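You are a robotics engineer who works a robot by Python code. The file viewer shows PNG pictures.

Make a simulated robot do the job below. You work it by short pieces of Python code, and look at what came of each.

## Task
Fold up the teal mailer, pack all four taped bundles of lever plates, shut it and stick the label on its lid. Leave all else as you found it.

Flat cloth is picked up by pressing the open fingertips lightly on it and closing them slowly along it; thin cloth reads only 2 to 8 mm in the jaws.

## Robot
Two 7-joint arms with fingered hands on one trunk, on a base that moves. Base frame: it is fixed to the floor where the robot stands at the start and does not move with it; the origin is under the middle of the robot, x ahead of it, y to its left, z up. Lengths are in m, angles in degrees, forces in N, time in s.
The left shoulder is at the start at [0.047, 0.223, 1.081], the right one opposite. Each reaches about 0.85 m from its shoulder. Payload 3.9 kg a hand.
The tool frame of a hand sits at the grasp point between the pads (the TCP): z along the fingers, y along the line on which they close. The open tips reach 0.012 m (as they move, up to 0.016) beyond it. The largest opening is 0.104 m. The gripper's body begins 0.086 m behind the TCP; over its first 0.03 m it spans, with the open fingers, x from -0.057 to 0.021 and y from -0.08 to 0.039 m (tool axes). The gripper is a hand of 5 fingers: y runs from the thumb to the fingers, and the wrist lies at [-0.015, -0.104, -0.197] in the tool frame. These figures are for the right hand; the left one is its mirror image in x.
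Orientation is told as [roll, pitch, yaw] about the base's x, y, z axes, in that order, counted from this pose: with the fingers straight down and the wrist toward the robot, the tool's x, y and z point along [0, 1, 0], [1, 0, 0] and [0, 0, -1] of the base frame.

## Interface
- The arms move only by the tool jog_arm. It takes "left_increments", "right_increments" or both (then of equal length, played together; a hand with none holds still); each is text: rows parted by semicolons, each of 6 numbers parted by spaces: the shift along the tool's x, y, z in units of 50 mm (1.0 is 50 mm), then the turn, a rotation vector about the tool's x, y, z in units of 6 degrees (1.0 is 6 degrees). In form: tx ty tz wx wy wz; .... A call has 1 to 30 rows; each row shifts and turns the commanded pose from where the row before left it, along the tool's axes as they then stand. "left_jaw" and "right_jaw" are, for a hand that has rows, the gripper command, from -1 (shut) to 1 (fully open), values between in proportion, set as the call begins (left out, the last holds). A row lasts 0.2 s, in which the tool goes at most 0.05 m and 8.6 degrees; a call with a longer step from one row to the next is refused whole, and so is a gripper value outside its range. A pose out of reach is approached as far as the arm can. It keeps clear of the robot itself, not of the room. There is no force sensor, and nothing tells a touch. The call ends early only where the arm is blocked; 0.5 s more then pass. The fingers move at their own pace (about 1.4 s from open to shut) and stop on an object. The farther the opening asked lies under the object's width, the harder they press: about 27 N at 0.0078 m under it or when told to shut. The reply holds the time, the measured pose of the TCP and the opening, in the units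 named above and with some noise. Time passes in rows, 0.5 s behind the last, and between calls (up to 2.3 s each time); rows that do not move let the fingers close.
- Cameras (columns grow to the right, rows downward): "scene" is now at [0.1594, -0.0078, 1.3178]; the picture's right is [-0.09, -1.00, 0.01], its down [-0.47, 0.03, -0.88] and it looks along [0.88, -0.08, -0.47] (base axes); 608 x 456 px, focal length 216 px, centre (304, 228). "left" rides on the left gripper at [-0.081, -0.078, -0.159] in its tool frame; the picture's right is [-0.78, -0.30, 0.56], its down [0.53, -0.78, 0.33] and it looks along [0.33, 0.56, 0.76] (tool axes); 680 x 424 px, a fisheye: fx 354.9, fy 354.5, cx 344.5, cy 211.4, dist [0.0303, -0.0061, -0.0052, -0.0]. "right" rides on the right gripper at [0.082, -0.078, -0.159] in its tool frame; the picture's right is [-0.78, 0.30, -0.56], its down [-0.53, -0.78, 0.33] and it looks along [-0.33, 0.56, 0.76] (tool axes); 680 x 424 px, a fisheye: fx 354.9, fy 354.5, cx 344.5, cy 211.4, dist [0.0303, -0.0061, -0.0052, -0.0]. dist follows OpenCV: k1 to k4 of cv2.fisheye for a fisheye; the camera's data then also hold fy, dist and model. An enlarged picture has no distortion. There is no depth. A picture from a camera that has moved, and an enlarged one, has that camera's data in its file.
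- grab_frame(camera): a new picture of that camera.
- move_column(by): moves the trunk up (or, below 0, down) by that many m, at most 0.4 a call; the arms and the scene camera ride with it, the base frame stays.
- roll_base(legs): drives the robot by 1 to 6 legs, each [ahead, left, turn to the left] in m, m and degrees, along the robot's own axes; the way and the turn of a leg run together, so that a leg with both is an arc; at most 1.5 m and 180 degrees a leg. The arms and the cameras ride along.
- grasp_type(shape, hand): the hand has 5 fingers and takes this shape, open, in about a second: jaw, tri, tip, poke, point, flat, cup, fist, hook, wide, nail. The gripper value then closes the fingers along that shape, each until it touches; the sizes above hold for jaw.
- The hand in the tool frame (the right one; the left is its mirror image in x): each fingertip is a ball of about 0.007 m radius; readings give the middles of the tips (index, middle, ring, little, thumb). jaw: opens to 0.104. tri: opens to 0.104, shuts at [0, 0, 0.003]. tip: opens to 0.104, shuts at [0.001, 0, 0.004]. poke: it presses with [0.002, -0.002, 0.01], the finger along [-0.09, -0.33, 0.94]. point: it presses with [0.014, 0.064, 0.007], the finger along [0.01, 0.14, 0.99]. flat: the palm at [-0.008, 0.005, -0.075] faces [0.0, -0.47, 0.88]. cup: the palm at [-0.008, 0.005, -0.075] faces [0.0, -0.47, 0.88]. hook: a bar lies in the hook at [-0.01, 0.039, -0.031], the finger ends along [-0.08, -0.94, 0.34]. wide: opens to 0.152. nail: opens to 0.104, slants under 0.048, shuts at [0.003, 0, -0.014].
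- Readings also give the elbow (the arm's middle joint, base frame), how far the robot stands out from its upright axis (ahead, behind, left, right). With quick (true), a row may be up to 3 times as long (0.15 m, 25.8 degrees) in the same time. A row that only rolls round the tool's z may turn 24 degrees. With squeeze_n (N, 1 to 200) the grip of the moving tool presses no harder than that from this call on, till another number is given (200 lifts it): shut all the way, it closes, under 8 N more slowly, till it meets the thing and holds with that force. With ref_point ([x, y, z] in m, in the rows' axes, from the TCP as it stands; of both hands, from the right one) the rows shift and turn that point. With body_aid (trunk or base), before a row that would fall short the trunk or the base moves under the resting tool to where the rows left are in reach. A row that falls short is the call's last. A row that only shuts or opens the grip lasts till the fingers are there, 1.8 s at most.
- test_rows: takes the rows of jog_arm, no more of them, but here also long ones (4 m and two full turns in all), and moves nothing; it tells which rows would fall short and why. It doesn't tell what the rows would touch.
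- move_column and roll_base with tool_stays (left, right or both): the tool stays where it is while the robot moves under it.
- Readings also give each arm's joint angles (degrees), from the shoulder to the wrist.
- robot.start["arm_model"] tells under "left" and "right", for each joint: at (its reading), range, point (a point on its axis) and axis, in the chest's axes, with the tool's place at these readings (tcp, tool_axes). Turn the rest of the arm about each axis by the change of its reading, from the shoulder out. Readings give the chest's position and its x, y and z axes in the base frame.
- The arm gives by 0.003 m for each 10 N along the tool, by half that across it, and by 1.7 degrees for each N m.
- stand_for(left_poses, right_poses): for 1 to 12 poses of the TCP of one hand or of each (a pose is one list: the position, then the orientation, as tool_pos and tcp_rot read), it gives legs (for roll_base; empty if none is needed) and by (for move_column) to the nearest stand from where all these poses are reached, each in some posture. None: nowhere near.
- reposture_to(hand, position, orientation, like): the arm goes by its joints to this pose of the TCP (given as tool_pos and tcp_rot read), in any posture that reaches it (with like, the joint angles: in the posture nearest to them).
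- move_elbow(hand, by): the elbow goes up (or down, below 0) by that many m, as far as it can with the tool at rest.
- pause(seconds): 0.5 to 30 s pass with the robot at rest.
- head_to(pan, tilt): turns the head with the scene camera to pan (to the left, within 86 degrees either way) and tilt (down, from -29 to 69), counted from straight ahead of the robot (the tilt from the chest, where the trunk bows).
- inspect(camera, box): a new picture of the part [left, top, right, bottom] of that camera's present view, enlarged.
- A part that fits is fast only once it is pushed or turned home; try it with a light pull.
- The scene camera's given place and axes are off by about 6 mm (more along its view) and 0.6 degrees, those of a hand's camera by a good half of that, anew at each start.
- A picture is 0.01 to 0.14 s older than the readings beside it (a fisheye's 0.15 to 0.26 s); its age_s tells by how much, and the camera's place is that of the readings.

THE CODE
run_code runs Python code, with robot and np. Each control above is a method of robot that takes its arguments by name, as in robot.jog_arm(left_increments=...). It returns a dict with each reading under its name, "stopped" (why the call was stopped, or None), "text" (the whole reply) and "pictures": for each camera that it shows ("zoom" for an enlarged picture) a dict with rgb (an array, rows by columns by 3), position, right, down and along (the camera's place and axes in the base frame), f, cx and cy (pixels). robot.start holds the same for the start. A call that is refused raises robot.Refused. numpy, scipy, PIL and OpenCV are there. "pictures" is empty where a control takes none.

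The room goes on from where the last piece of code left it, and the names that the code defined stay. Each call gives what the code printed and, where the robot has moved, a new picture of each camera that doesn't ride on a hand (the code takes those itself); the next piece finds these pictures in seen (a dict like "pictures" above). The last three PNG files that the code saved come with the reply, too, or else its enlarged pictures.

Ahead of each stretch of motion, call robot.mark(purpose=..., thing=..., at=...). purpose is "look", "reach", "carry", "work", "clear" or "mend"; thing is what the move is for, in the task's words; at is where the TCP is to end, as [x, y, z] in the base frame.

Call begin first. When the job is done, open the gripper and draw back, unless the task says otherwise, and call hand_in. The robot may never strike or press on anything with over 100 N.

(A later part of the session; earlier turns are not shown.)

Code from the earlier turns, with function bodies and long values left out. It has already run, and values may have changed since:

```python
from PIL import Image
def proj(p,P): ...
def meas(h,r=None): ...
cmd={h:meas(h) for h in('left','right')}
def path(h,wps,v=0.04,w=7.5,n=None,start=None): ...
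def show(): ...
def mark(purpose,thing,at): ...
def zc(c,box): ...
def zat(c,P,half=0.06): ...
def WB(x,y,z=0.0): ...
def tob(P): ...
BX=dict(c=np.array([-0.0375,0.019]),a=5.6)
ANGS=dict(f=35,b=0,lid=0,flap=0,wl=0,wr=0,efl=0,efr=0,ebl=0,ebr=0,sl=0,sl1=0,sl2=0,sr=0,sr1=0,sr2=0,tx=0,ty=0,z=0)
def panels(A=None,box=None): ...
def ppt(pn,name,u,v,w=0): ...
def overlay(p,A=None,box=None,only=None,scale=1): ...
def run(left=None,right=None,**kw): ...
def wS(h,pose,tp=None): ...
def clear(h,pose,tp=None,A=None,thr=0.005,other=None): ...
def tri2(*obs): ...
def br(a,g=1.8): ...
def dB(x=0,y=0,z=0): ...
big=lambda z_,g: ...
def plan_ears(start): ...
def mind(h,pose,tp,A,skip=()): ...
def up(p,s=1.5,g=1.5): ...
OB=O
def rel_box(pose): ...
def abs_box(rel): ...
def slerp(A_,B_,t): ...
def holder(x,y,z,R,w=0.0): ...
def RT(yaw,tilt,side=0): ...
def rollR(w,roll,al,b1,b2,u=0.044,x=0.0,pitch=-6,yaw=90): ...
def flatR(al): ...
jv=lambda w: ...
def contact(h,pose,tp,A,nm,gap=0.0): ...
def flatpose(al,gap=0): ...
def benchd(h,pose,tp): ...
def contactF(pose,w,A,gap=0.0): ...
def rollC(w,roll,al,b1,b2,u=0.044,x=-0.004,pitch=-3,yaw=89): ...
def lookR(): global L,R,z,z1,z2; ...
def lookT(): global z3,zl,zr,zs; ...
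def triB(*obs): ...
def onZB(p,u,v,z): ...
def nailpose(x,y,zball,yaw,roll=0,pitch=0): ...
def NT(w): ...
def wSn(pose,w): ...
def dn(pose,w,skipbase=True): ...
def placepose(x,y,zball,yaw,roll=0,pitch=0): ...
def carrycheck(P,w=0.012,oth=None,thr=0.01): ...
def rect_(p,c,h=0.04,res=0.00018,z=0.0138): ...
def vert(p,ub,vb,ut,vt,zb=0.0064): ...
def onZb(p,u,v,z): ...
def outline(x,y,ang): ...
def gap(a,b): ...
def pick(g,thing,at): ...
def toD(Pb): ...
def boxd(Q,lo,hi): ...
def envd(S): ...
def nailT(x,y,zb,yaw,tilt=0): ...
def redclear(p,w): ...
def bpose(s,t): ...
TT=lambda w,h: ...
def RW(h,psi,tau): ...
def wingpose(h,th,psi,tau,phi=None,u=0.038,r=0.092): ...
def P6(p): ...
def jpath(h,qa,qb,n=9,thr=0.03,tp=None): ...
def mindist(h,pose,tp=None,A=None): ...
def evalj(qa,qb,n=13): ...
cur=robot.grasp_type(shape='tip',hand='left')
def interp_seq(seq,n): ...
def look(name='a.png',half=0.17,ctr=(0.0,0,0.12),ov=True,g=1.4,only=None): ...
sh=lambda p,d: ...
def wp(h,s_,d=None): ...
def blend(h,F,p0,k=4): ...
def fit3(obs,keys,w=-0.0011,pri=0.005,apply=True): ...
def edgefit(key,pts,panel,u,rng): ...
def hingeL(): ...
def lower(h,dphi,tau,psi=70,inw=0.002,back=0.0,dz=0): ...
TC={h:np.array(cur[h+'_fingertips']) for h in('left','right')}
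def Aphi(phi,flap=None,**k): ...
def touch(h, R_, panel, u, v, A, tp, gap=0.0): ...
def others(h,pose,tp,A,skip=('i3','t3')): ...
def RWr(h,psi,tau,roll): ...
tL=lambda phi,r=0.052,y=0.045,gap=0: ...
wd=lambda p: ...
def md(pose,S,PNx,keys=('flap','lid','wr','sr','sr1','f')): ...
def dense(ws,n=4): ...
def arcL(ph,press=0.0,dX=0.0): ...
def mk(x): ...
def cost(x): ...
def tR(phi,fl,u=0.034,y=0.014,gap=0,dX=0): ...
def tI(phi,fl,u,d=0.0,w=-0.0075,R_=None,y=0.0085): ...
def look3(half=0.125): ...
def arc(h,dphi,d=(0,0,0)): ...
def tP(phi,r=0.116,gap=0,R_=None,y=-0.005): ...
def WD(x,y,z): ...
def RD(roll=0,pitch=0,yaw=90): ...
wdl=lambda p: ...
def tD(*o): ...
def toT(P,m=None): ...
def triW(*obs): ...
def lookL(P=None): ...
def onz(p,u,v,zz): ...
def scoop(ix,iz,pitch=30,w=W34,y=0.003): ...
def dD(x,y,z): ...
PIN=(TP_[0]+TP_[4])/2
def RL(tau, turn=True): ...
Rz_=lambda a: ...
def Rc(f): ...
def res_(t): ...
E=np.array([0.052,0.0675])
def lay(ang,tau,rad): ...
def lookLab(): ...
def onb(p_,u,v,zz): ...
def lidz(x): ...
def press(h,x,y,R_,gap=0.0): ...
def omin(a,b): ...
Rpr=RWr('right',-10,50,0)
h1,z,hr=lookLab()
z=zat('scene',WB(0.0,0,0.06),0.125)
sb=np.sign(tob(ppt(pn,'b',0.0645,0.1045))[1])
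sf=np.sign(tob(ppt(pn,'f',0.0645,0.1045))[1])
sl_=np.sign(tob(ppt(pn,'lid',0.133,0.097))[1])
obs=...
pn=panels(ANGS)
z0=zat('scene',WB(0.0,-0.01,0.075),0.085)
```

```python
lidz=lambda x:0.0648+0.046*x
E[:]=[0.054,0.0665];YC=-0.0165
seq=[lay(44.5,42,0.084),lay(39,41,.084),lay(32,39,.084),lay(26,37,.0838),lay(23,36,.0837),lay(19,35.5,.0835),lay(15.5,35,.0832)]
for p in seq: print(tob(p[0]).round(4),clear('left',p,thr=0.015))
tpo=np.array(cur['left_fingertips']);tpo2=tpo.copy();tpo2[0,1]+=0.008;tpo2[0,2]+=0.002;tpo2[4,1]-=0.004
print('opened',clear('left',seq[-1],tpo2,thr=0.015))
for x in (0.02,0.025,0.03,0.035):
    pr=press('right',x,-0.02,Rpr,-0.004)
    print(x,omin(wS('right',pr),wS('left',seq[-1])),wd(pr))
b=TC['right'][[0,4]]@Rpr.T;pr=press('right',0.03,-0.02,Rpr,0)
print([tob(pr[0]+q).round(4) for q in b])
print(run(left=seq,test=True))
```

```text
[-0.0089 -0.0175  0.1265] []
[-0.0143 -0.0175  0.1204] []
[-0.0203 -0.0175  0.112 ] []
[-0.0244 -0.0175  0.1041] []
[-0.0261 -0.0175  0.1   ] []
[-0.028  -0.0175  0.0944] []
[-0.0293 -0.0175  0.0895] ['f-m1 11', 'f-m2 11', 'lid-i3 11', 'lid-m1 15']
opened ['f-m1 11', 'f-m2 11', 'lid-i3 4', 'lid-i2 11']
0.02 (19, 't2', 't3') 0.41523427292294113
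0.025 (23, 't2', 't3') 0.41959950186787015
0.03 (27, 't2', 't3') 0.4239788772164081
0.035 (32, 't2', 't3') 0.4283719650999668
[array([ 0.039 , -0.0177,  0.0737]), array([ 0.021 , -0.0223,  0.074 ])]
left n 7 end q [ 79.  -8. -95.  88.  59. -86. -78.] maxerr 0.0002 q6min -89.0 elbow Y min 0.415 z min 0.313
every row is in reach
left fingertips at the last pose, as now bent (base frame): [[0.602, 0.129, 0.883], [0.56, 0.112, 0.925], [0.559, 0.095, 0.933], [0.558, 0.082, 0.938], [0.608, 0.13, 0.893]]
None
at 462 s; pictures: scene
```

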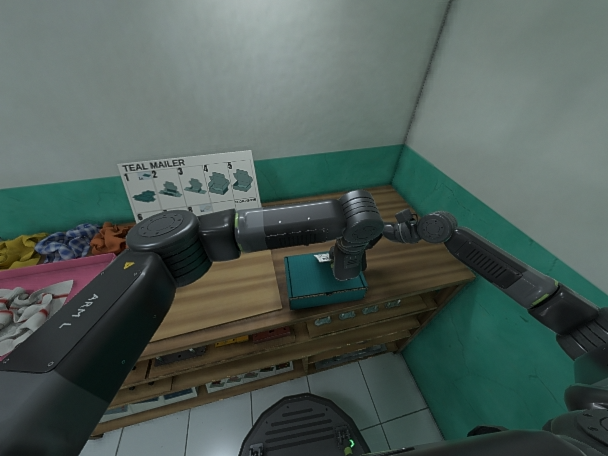

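```python
mark('carry','label',seq[-1][0])
run(left=seq)
show()
h1,z0,hr=lookLab()
```

```text
left B [-0.1205  0.1146  0.0894] err mm [ 0.2 -1.2 -0.1] deg 0.2 w 0.0024 q [76.6, -8.5, -92.7, 88.2, 56.8, -89.1, -79.1] elb [-0.18  0.42  0.3 ]
right B [-0.0658  0.0397  0.1107] err mm [ 0.7 -2.1  2.6] deg 0.3 w 0.0046 q [31.7, 58.6, -35.0, 103.3, 87.0, -47.7, 24.0] elb [-0.44 -0.21  0.23]
left B [-0.1205  0.1146  0.0894] err mm [ 0.2 -1.2 -0.1] deg 0.2 w 0.0024 q [76.6, -8.5, -92.7, 88.2, 56.8, -89.1, -79.1] elb [-0.18  0.42  0.3 ]
right B [-0.0658  0.0397  0.1107] err mm [ 0.7 -2.1  2.6] deg 0.3 w 0.0046 q [31.7, 58.6, -35.0, 103.3, 87.0, -47.7, 24.0] elb [-0.44 -0.21  0.23]
at 464 s; pictures: scene, a.png, z.png, b.png
```

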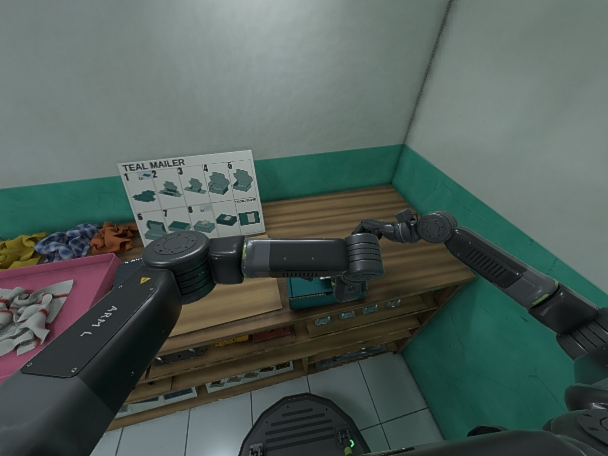

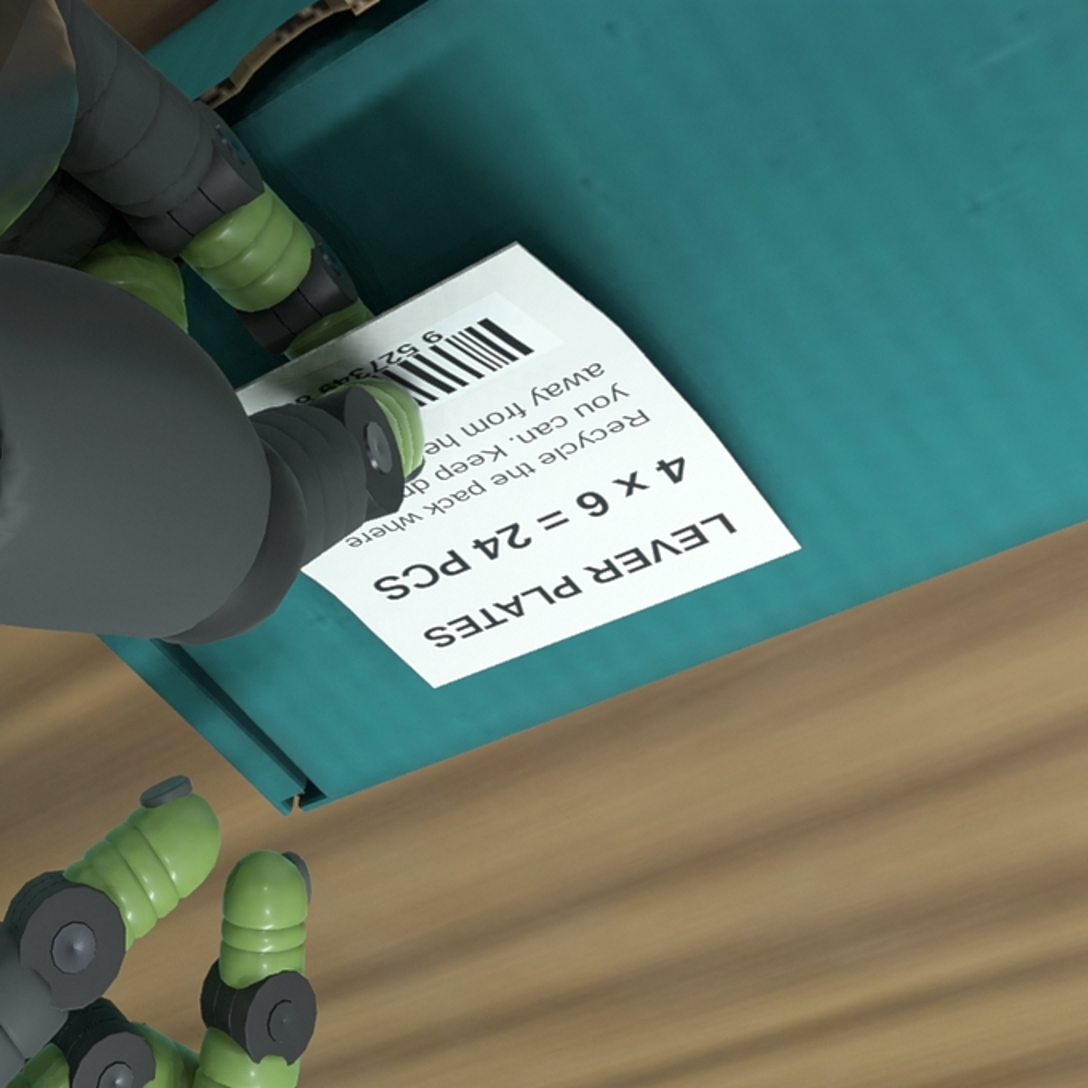

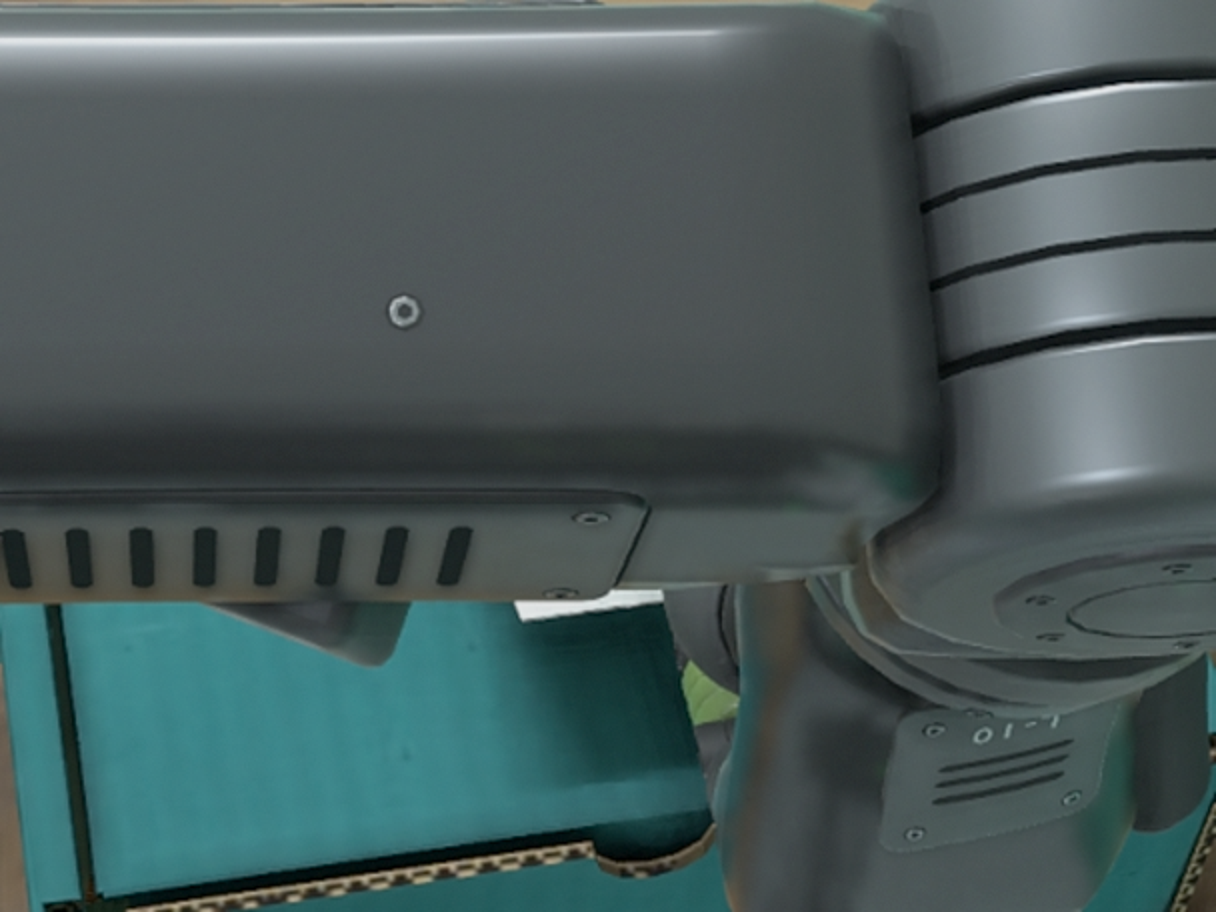

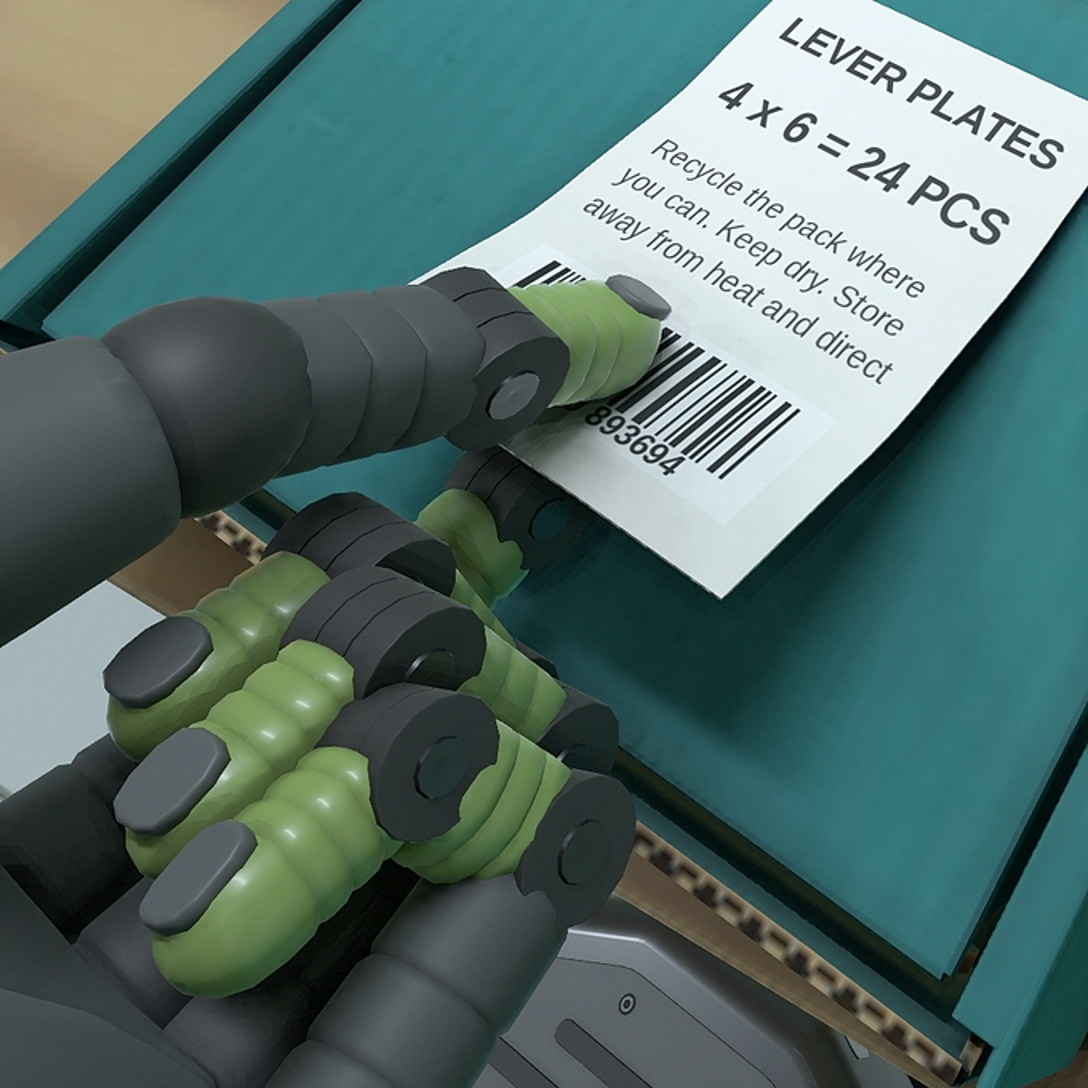

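```python
print(onb(h1,801/1.6,548/1.6,0.0673).round(4),onb(h1,436/1.6,688/1.6,0.0673).round(4),'lid back right',onb(h1,313/1.6,795/1.6,0.0678).round(4))
hr2=zc('right',[170,170,370,370]);Image.fromarray(up(hr2,1.4,1.2)).save('b.png')
tp=cur['right_fingertips'];p,R=meas('right')
for i in (0,4): 
    P=p+R@np.array(tp[i]);print(tob(P).round(4),proj(h1,P)[0]*1.6)
```

```text
[0.0496 0.0184 0.0673] [ 0.0482 -0.0556  0.0673] lid back right [ 0.062  -0.0955  0.0678]
[ 0.0397 -0.0845  0.1081] [259.0539 914.9934]
[ 0.0216 -0.089   0.1084] [171.1507 864.8435]
at 464 s; pictures: b.png
```

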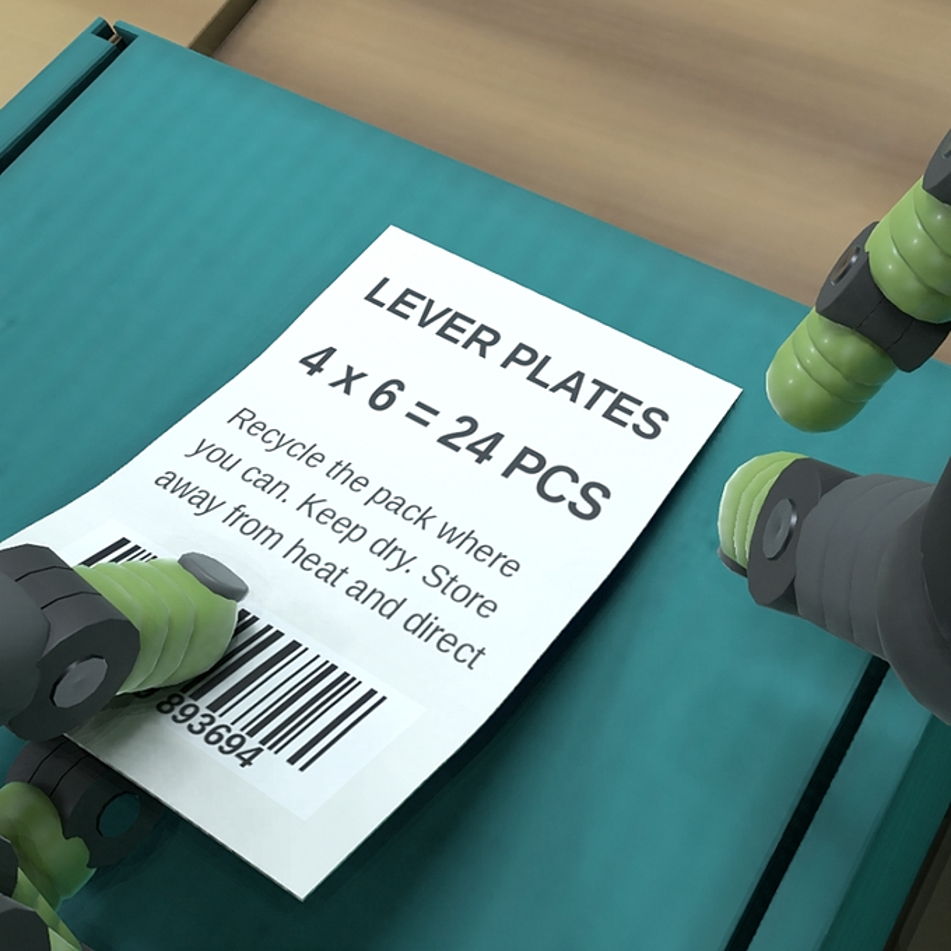

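```python
print(onb(hr2,391/1.4,226/1.4,0.0673).round(4),onb(hr2,742/1.4,388/1.4,0.0673).round(4))
xr,yr=0.031,-0.018
w_=[press('right',xr,-0.04,Rpr,0.022),press('right',xr,yr,Rpr,0.008),press('right',xr,yr,Rpr,-0.001),press('right',xr,yr,Rpr,-0.007)]
rows=path('right',w_[:2],v=0.022)+w_[2:]+[w_[-1]]*2
print(len(rows),min(omin(wS('right',p),wS('left',cmd['left']))[0] for p in rows))
mark('work','label',rows[-1][0])
run(right=rows)
h1=zc('left',[270,170,520,420]);Image.fromarray(up(h1,1.5,1.1)).save('a.png')
hr2=zc('right',[170,170,420,420]);Image.fromarray(up(hr2,1.4,1.2)).save('b.png')
tp=cur['right_fingertips'];p,R=meas('right')
for i in (0,4): 
    P=p+R@np.array(tp[i]);q=tob(P);print(q.round(4),'over lid',round(q[2]-0.007-lidz(q[0]),4))
```

```text
[0.0516 0.0158 0.0673] [ 0.0507 -0.0594  0.0673]
9 27
left B [-0.1201  0.1148  0.0894] err mm [ 0.6 -0.9 -0.1] deg 0.2 w 0.0025 q [76.4, -8.6, -92.9, 87.9, 56.6, -88.8, -79.2] elb [-0.18  0.42  0.3 ]
right B [-0.0563  0.1086  0.0757] err mm [3.6 0.4 6.4] deg 0.5 w 0.0053 q [32.8, 49.8, -41.6, 103.5, 73.0, -44.3, 33.3] elb [-0.42 -0.18  0.2 ]
[ 0.0404 -0.0155  0.0742] over lid 0.0006
[ 0.0266 -0.0179  0.0764] over lid 0.0034
at 466 s; pictures: scene, a.png, b.png
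```

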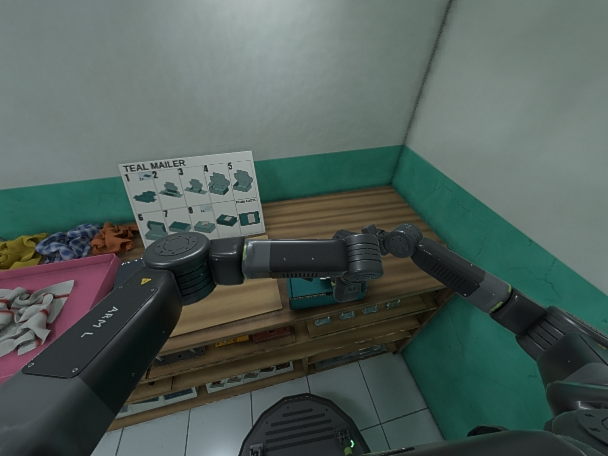

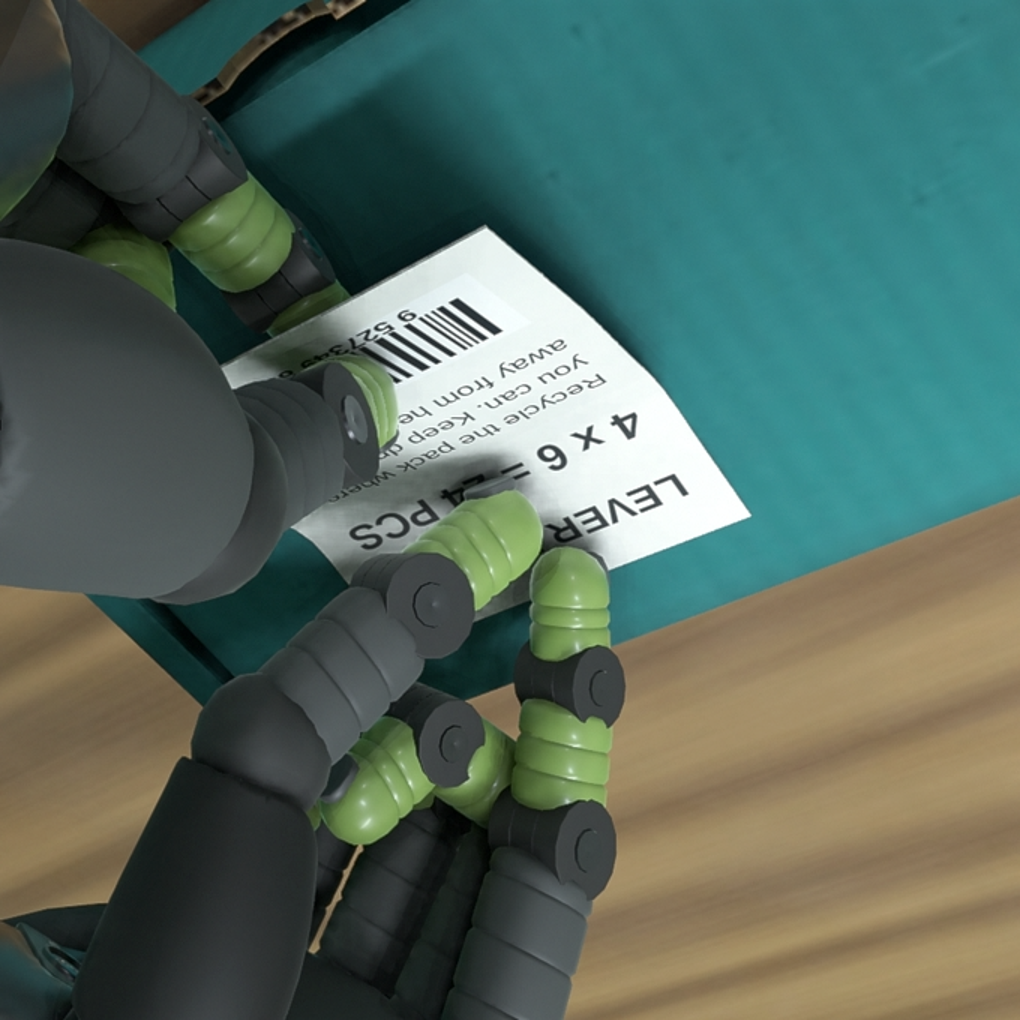

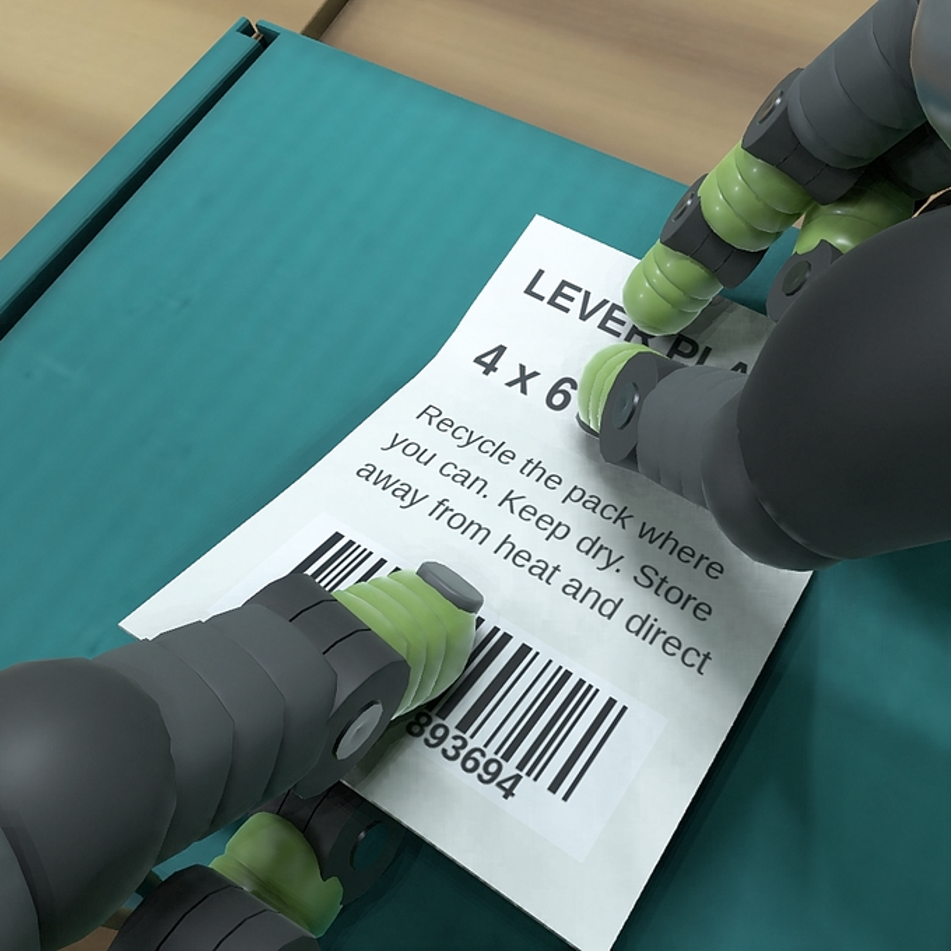

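```python
L0=cmd['left']
d=lambda a,zz:sh(L0,dB(-a,0,zz))
rowsL=[d(0.0,0.001),d(0.001,0.002),d(0.004,0.003),d(0.009,0.004),d(0.015,0.0055),d(0.022,0.007),d(0.029,0.009),d(0.034,0.011)]
for p in rowsL[::2]+rowsL[-1:]: print(clear('left',p,tpo2,thr=0.012))
rowsR=[press('right',xr,yr,Rpr,-0.009)]
mark('clear','label',rowsL[-1][0])
run(left=rowsL,right=rowsR,left_jaw=jv(0.013))
h1=zc('left',[270,170,520,420]);Image.fromarray(up(h1,1.5,1.1)).save('a.png')
hr2=zc('right',[130,170,384,424]);Image.fromarray(up(hr2,1.4,1.2)).save('b.png')
```

```text
['f-m1 12', 'f-m2 12', 'lid-i3 5', 'lid-i2 12']
['lid-i3 7']
['lid-i3 10']
[]
[]
left B [-0.1543  0.1177  0.0996] err mm [ 0.3 -0.7 -0.9] deg 0.2 w 0.0125 q [76.5, -9.2, -92.6, 93.7, 56.8, -92.6, -74.0] elb [-0.18  0.41  0.3 ]
right B [-0.0574  0.1086  0.0753] err mm [2.5 0.4 8. ] deg 0.5 w 0.0065 q [32.6, 49.7, -41.6, 103.5, 73.1, -44.0, 33.2] elb [-0.41 -0.18  0.2 ]
at 469 s; pictures: scene, a.png, b.png
```

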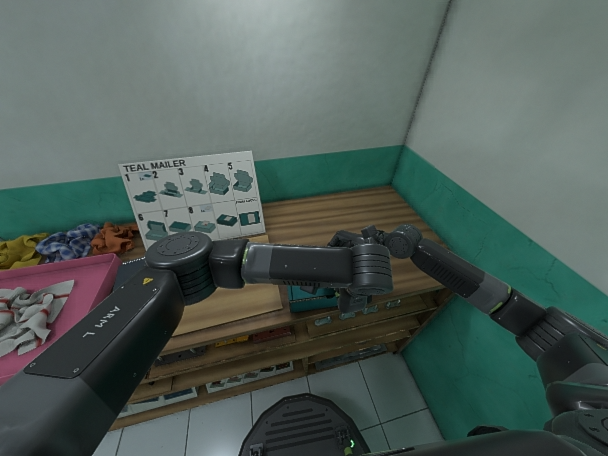

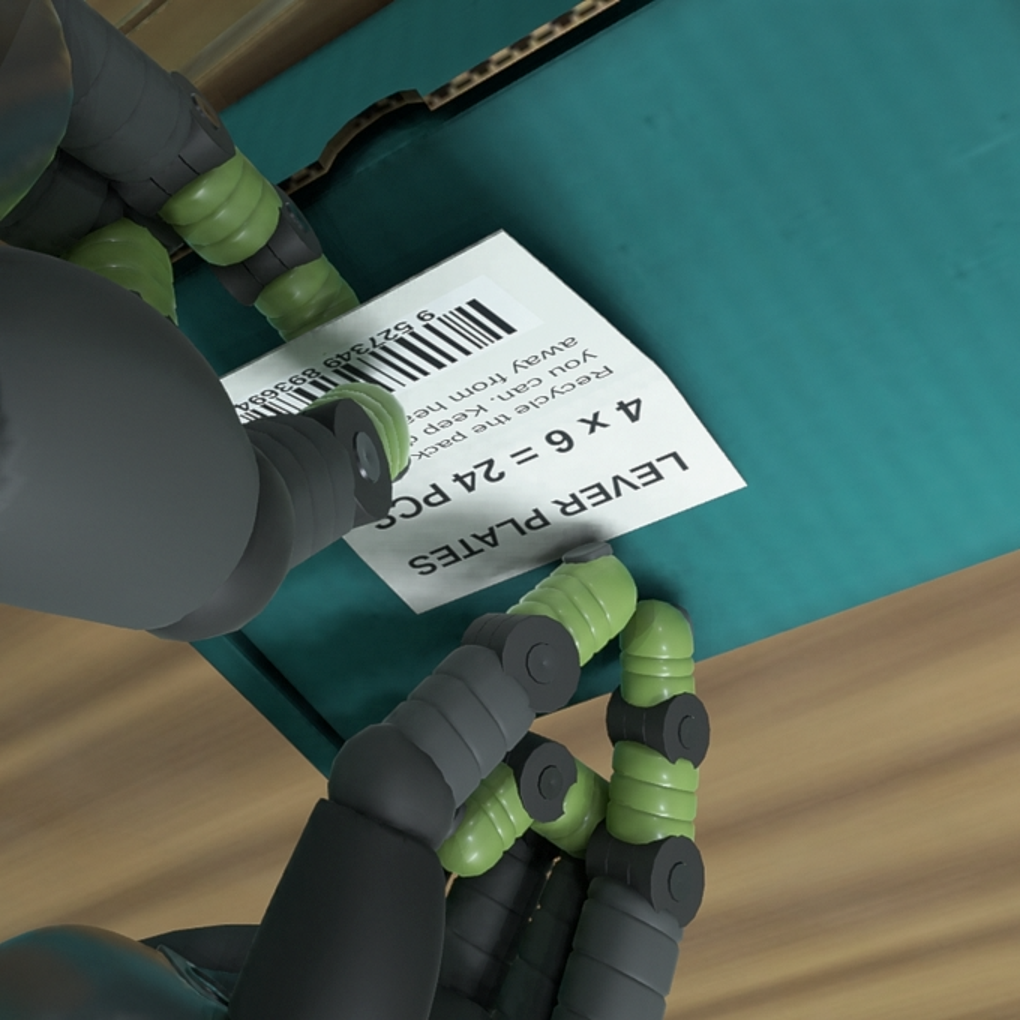

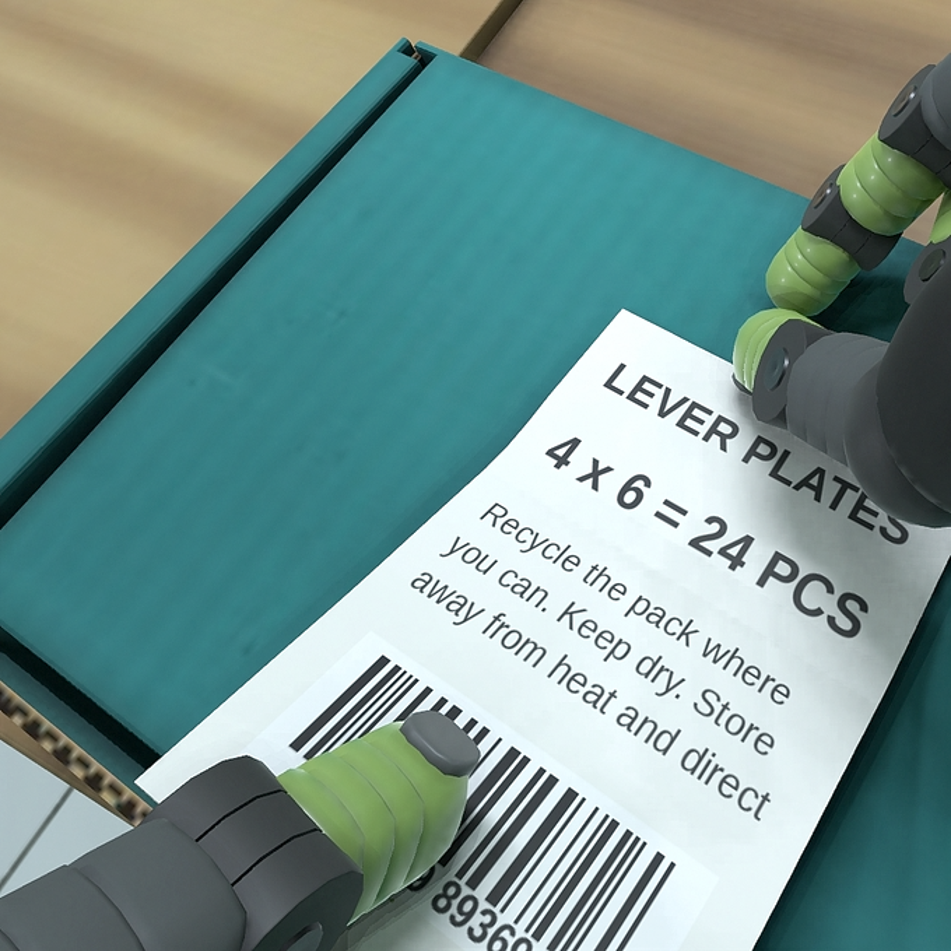

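```python
for nm,a,b in [('far-left',(746,486),(623,309)),('kink-left',(665,372),(500,458)),('near-left',(502,230),(135,781)),('lid',None,None)][:3]:
    q,e=tri2((h1,a[0]/1.5,a[1]/1.5),(hr2,b[0]/1.4,b[1]/1.4));print(nm,q,e,'over lid',round(q[2]-lidz(q[0]),4))
for h in('left','right'):
    tp=cur[h+'_fingertips'];p,R=meas(h)
    for i in (0,4): 
        P=p+R@np.array(tp[i]);q=tob(P);print(h,i,np.array(tp[i]),q.round(4),'over lid',round(q[2]-0.007-lidz(q[0]),4))
a_=zc('left',[380,250,480,350]);Image.fromarray(up(a_,1.6,1.3)).save('a.png')
b_=zc('right',[200,220,360,340]);Image.fromarray(up(b_,1.6,1.0)).save('b.png')
z=zat('scene',WB(-0.05,-0.01,0.08),0.07);Image.fromarray(up(z,1.8,1.6)).save('z.png')
print(cur['text'])
```

```text
far-left [0.0222 0.0177 0.0645] [np.float64(0.0), np.float64(0.0)] over lid -0.0013
kink-left [-0.0131  0.0191  0.0682] [np.float64(0.1), np.float64(0.1)] over lid 0.004
near-left [-0.0713  0.0197  0.0981] [np.float64(0.4), np.float64(0.4)] over lid 0.0366
left 0 [-0.0011  0.0108  0.0029] [-0.0668 -0.0179  0.089 ] over lid 0.0203
left 4 [-0.0001 -0.0102  0.0025] [-0.0551 -0.0173  0.1065] over lid 0.0372
right 0 [0.0018 0.0068 0.0031] [ 0.0404 -0.015   0.0741] over lid 0.0005
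right 4 [ 0.0024 -0.0076  0.0024] [ 0.0263 -0.0175  0.075 ] over lid 0.002
time_s: 469.2
left_tool_pos: [0.5706, 0.122, 0.9016]
left_tcp_rot: [5.7, 54.9, -161.7]
left_gripper_width: 0.0125
left_shape: tip
left_fingertips: [[-0.0011, 0.0108, 0.0029], [0.0078, -0.0025, -0.0594], [0.0254, -0.0048, -0.0666], [0.0373, -0.0059, -0.0712], [-0.0001, -0.0102, 0.0025]]
left_joint angles: [76.5, -9.2, -92.6, 93.7, 56.8, -92.6, -74.0]
left_elbow: [0.4651, 0.3993, 1.1055]
right_tool_pos: [0.6663, 0.1394, 0.8773]
right_tcp_rot: [40.3, -0.4, 21.4]
right_gripper_width: 0.0065
right_shape: tip
right_fingertips: [[0.0018, 0.0068, 0.0031], [-0.0082, -0.0042, -0.048], [-0.0247, -0.0077, -0.0571], [-0.0367, -0.0077, -0.0634], [0.0024, -0.0076, 0.0024]]
right_joint angles: [32.6, 49.7, -41.6, 103.5, 73.1, -44.0, 33.2]
right_elbow: [0.4025, -0.2367, 1.0038]
left joints allow a turn about the tool's z of: [40.0, -170.0]
right joints allow a turn about the tool's z of: [160.0, -170.0]
trunk travel left (down, up): [-0.302, 0.089]
robot x, y, heading: [0.1743, 0.1935, 10.7]
stands out: [0.53, 0.366, 0.284, 0.547]
chest position: [0.1519, 0.1866, 1.1878]
chest axes: [[0.9825, 0.1841, -0.0297], [-0.1841, 0.9829, 0.0016], [0.0295, 0.0039, 0.9996]]
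head pan, tilt: [-8.0, 42.1]
at 469 s; pictures: a.png, b.png, z.png
```

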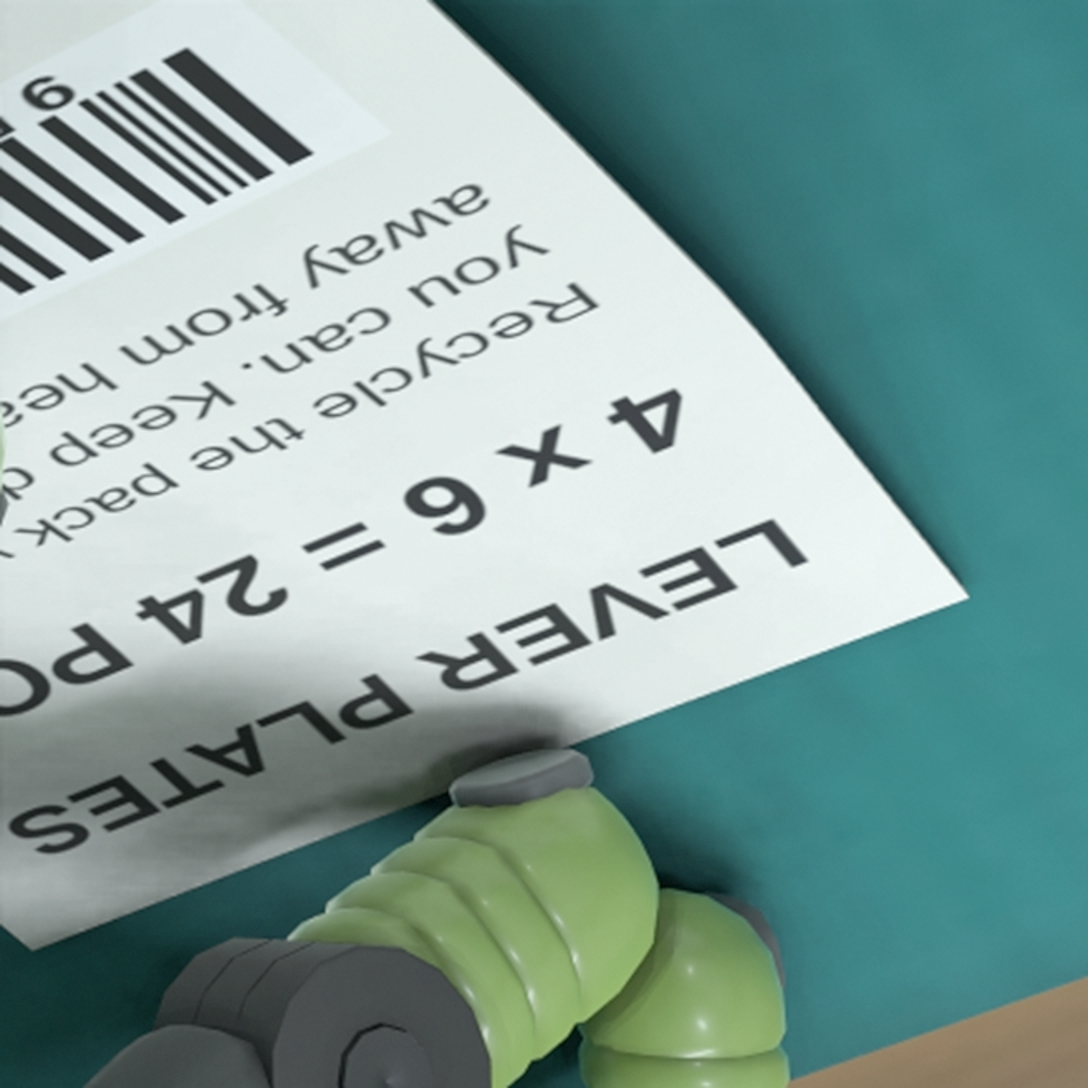

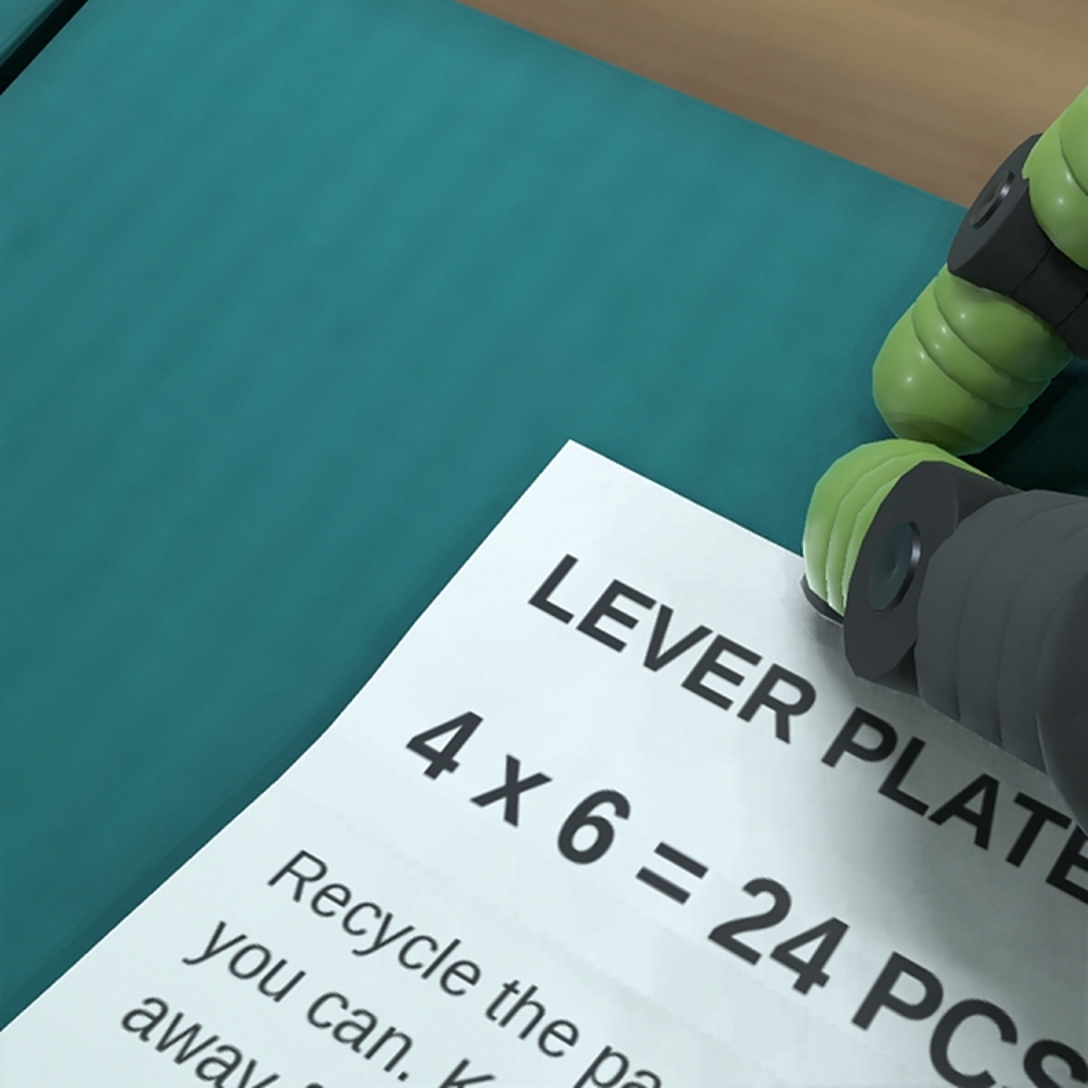

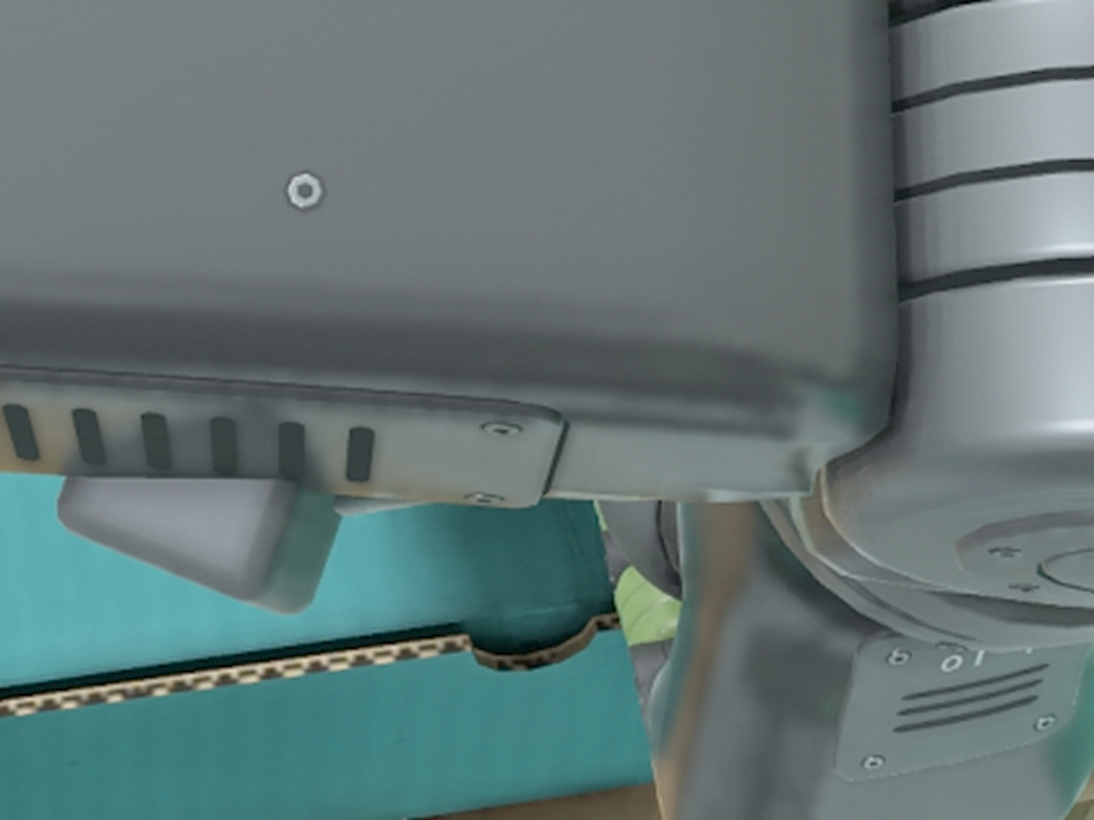

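```python
hr_prev,h1_prev=hr2,h1
L1=cmd['left']
rowsL=[sh(L1,dB(0.0062*k,0,-0.0032*k)) for k in (0.3,0.7,1.0)]
mark('mend','label',rowsL[-1][0])
run(left=rowsL)
h1=zc('left',[270,170,520,420]);Image.fromarray(up(h1,1.5,1.1)).save('a.png')
hr2=zc('right',[130,170,384,424]);Image.fromarray(up(hr2,1.4,1.2)).save('b.png')
```

```text
left B [-0.1479  0.1168  0.0951] err mm [ 0.5 -1.2 -2.2] deg 0.2 w 0.0123 q [76.3, -9.3, -92.9, 92.4, 56.6, -91.8, -74.9] elb [-0.18  0.42  0.3 ]
right B [-0.0571  0.1082  0.075 ] err mm [2.8 0.  7.7] deg 0.6 w 0.0043 q [32.6, 49.7, -41.6, 103.5, 73.1, -44.0, 33.1] elb [-0.41 -0.18  0.2 ]
at 471 s; pictures: scene, a.png, b.png
```

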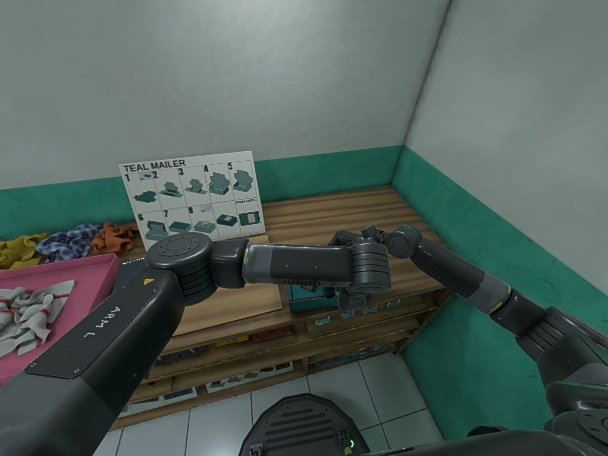

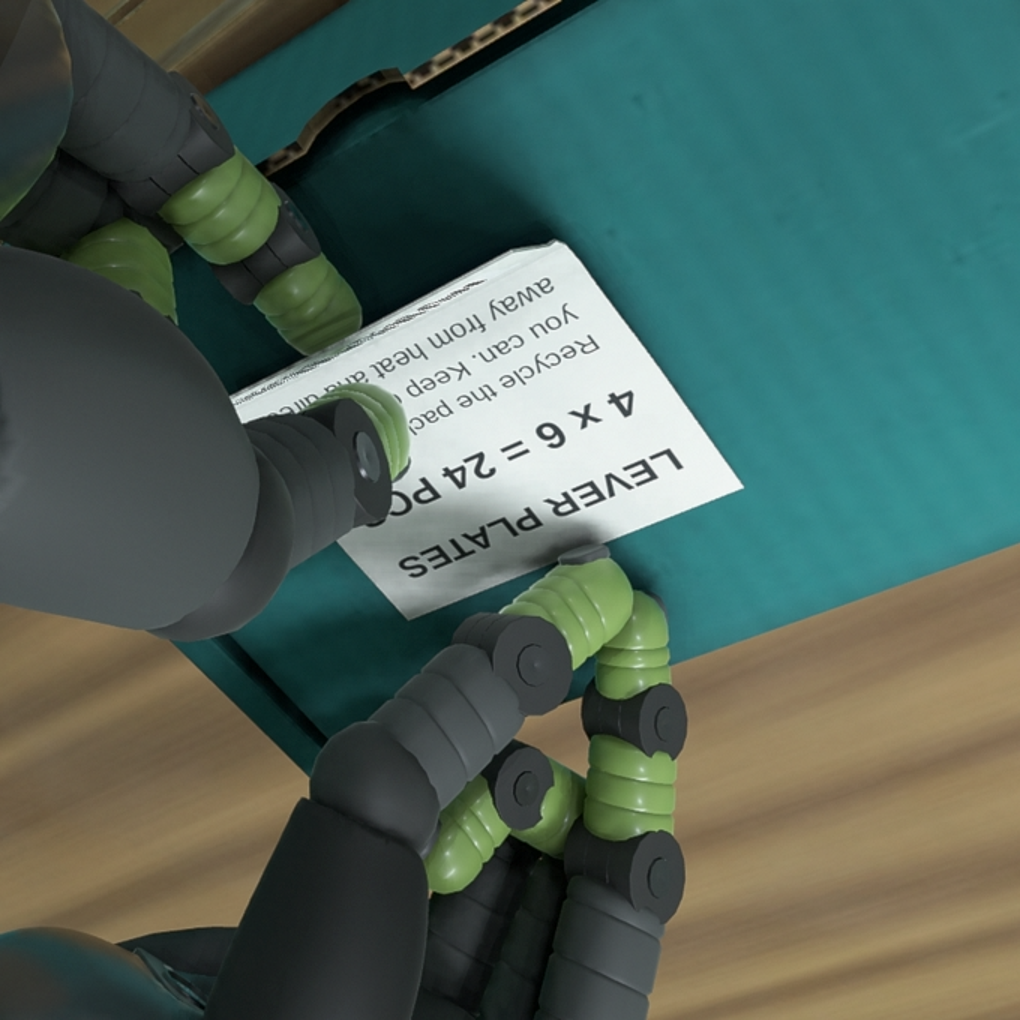

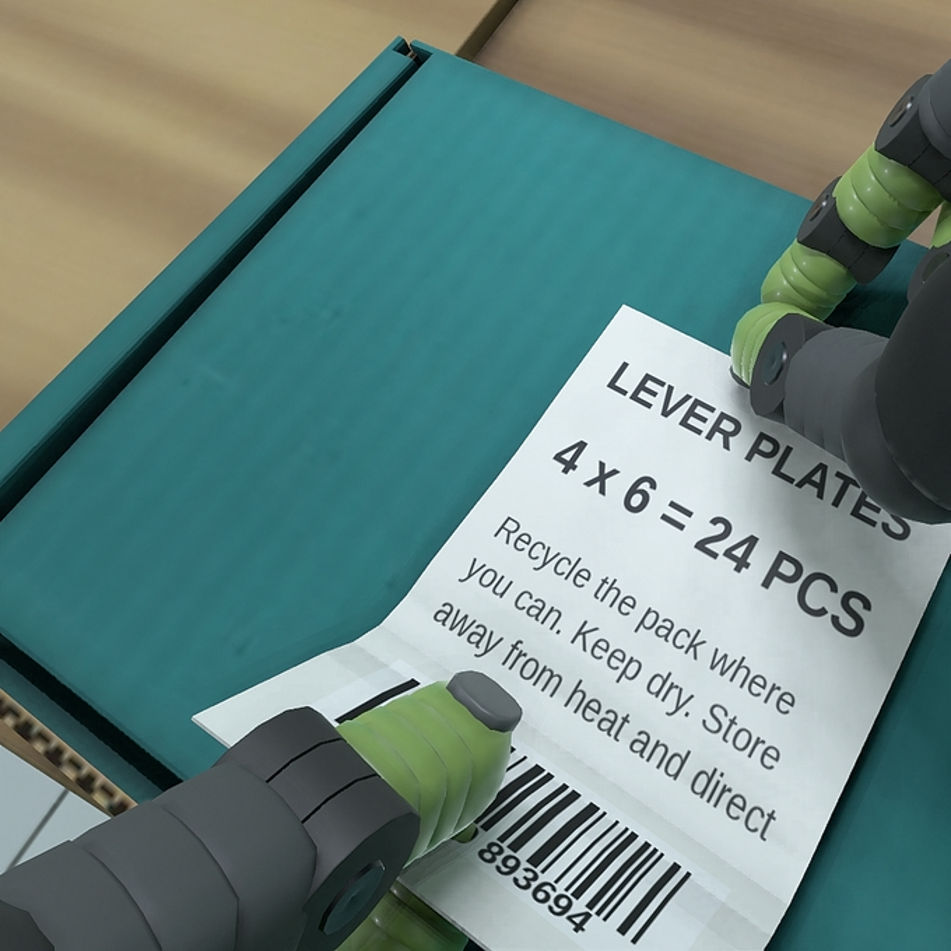

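```python
for nm,a,b in [('far-left',(743,488),(624,305)),('kink-left',(562,243),(384,620)),('near-left',(510,250),(192,718))]:
    q,e=tri2((h1,a[0]/1.5,a[1]/1.5),(hr2,b[0]/1.4,b[1]/1.4));print(nm,q,e,'over lid',round(q[2]-lidz(q[0]),4))
for h in('left','right'):
    tp=cur[h+'_fingertips'];p,R=meas(h)
    for i in (0,4): 
        P=p+R@np.array(tp[i]);q=tob(P);print(h,i,np.array(tp[i]),q.round(4),'over lid',round(q[2]-0.007-lidz(q[0]),4))
a_=zc('left',[320,215,430,300]);Image.fromarray(up(a_,1.6,1.3)).save('a.png')
b_=zc('right',[170,320,350,424]);Image.fromarray(up(b_,1.8,1.2)).save('b.png')
z=zat('scene',WB(-0.05,-0.01,0.08),0.07);Image.fromarray(up(z,1.8,1.6)).save('z.png')
```

```text
far-left [0.0223 0.017  0.0664] [np.float64(0.1), np.float64(0.1)] over lid 0.0006
kink-left [-0.0437  0.0182  0.0695] [np.float64(0.7), np.float64(0.7)] over lid 0.0067
near-left [-0.0635  0.0187  0.0974] [np.float64(0.3), np.float64(0.3)] over lid 0.0355
left 0 [-0.0006  0.0117  0.0026] [-0.0611 -0.0189  0.084 ] over lid 0.015
left 4 [-0.0001 -0.0102  0.0025] [-0.0486 -0.0178  0.102 ] over lid 0.0324
right 0 [0.002  0.0041 0.0029] [ 0.0381 -0.0158  0.0741] over lid 0.0006
right 4 [ 0.0028 -0.007   0.0021] [ 0.0272 -0.0177  0.0751] over lid 0.0021
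at 471 s; pictures: a.png, b.png, z.png
```

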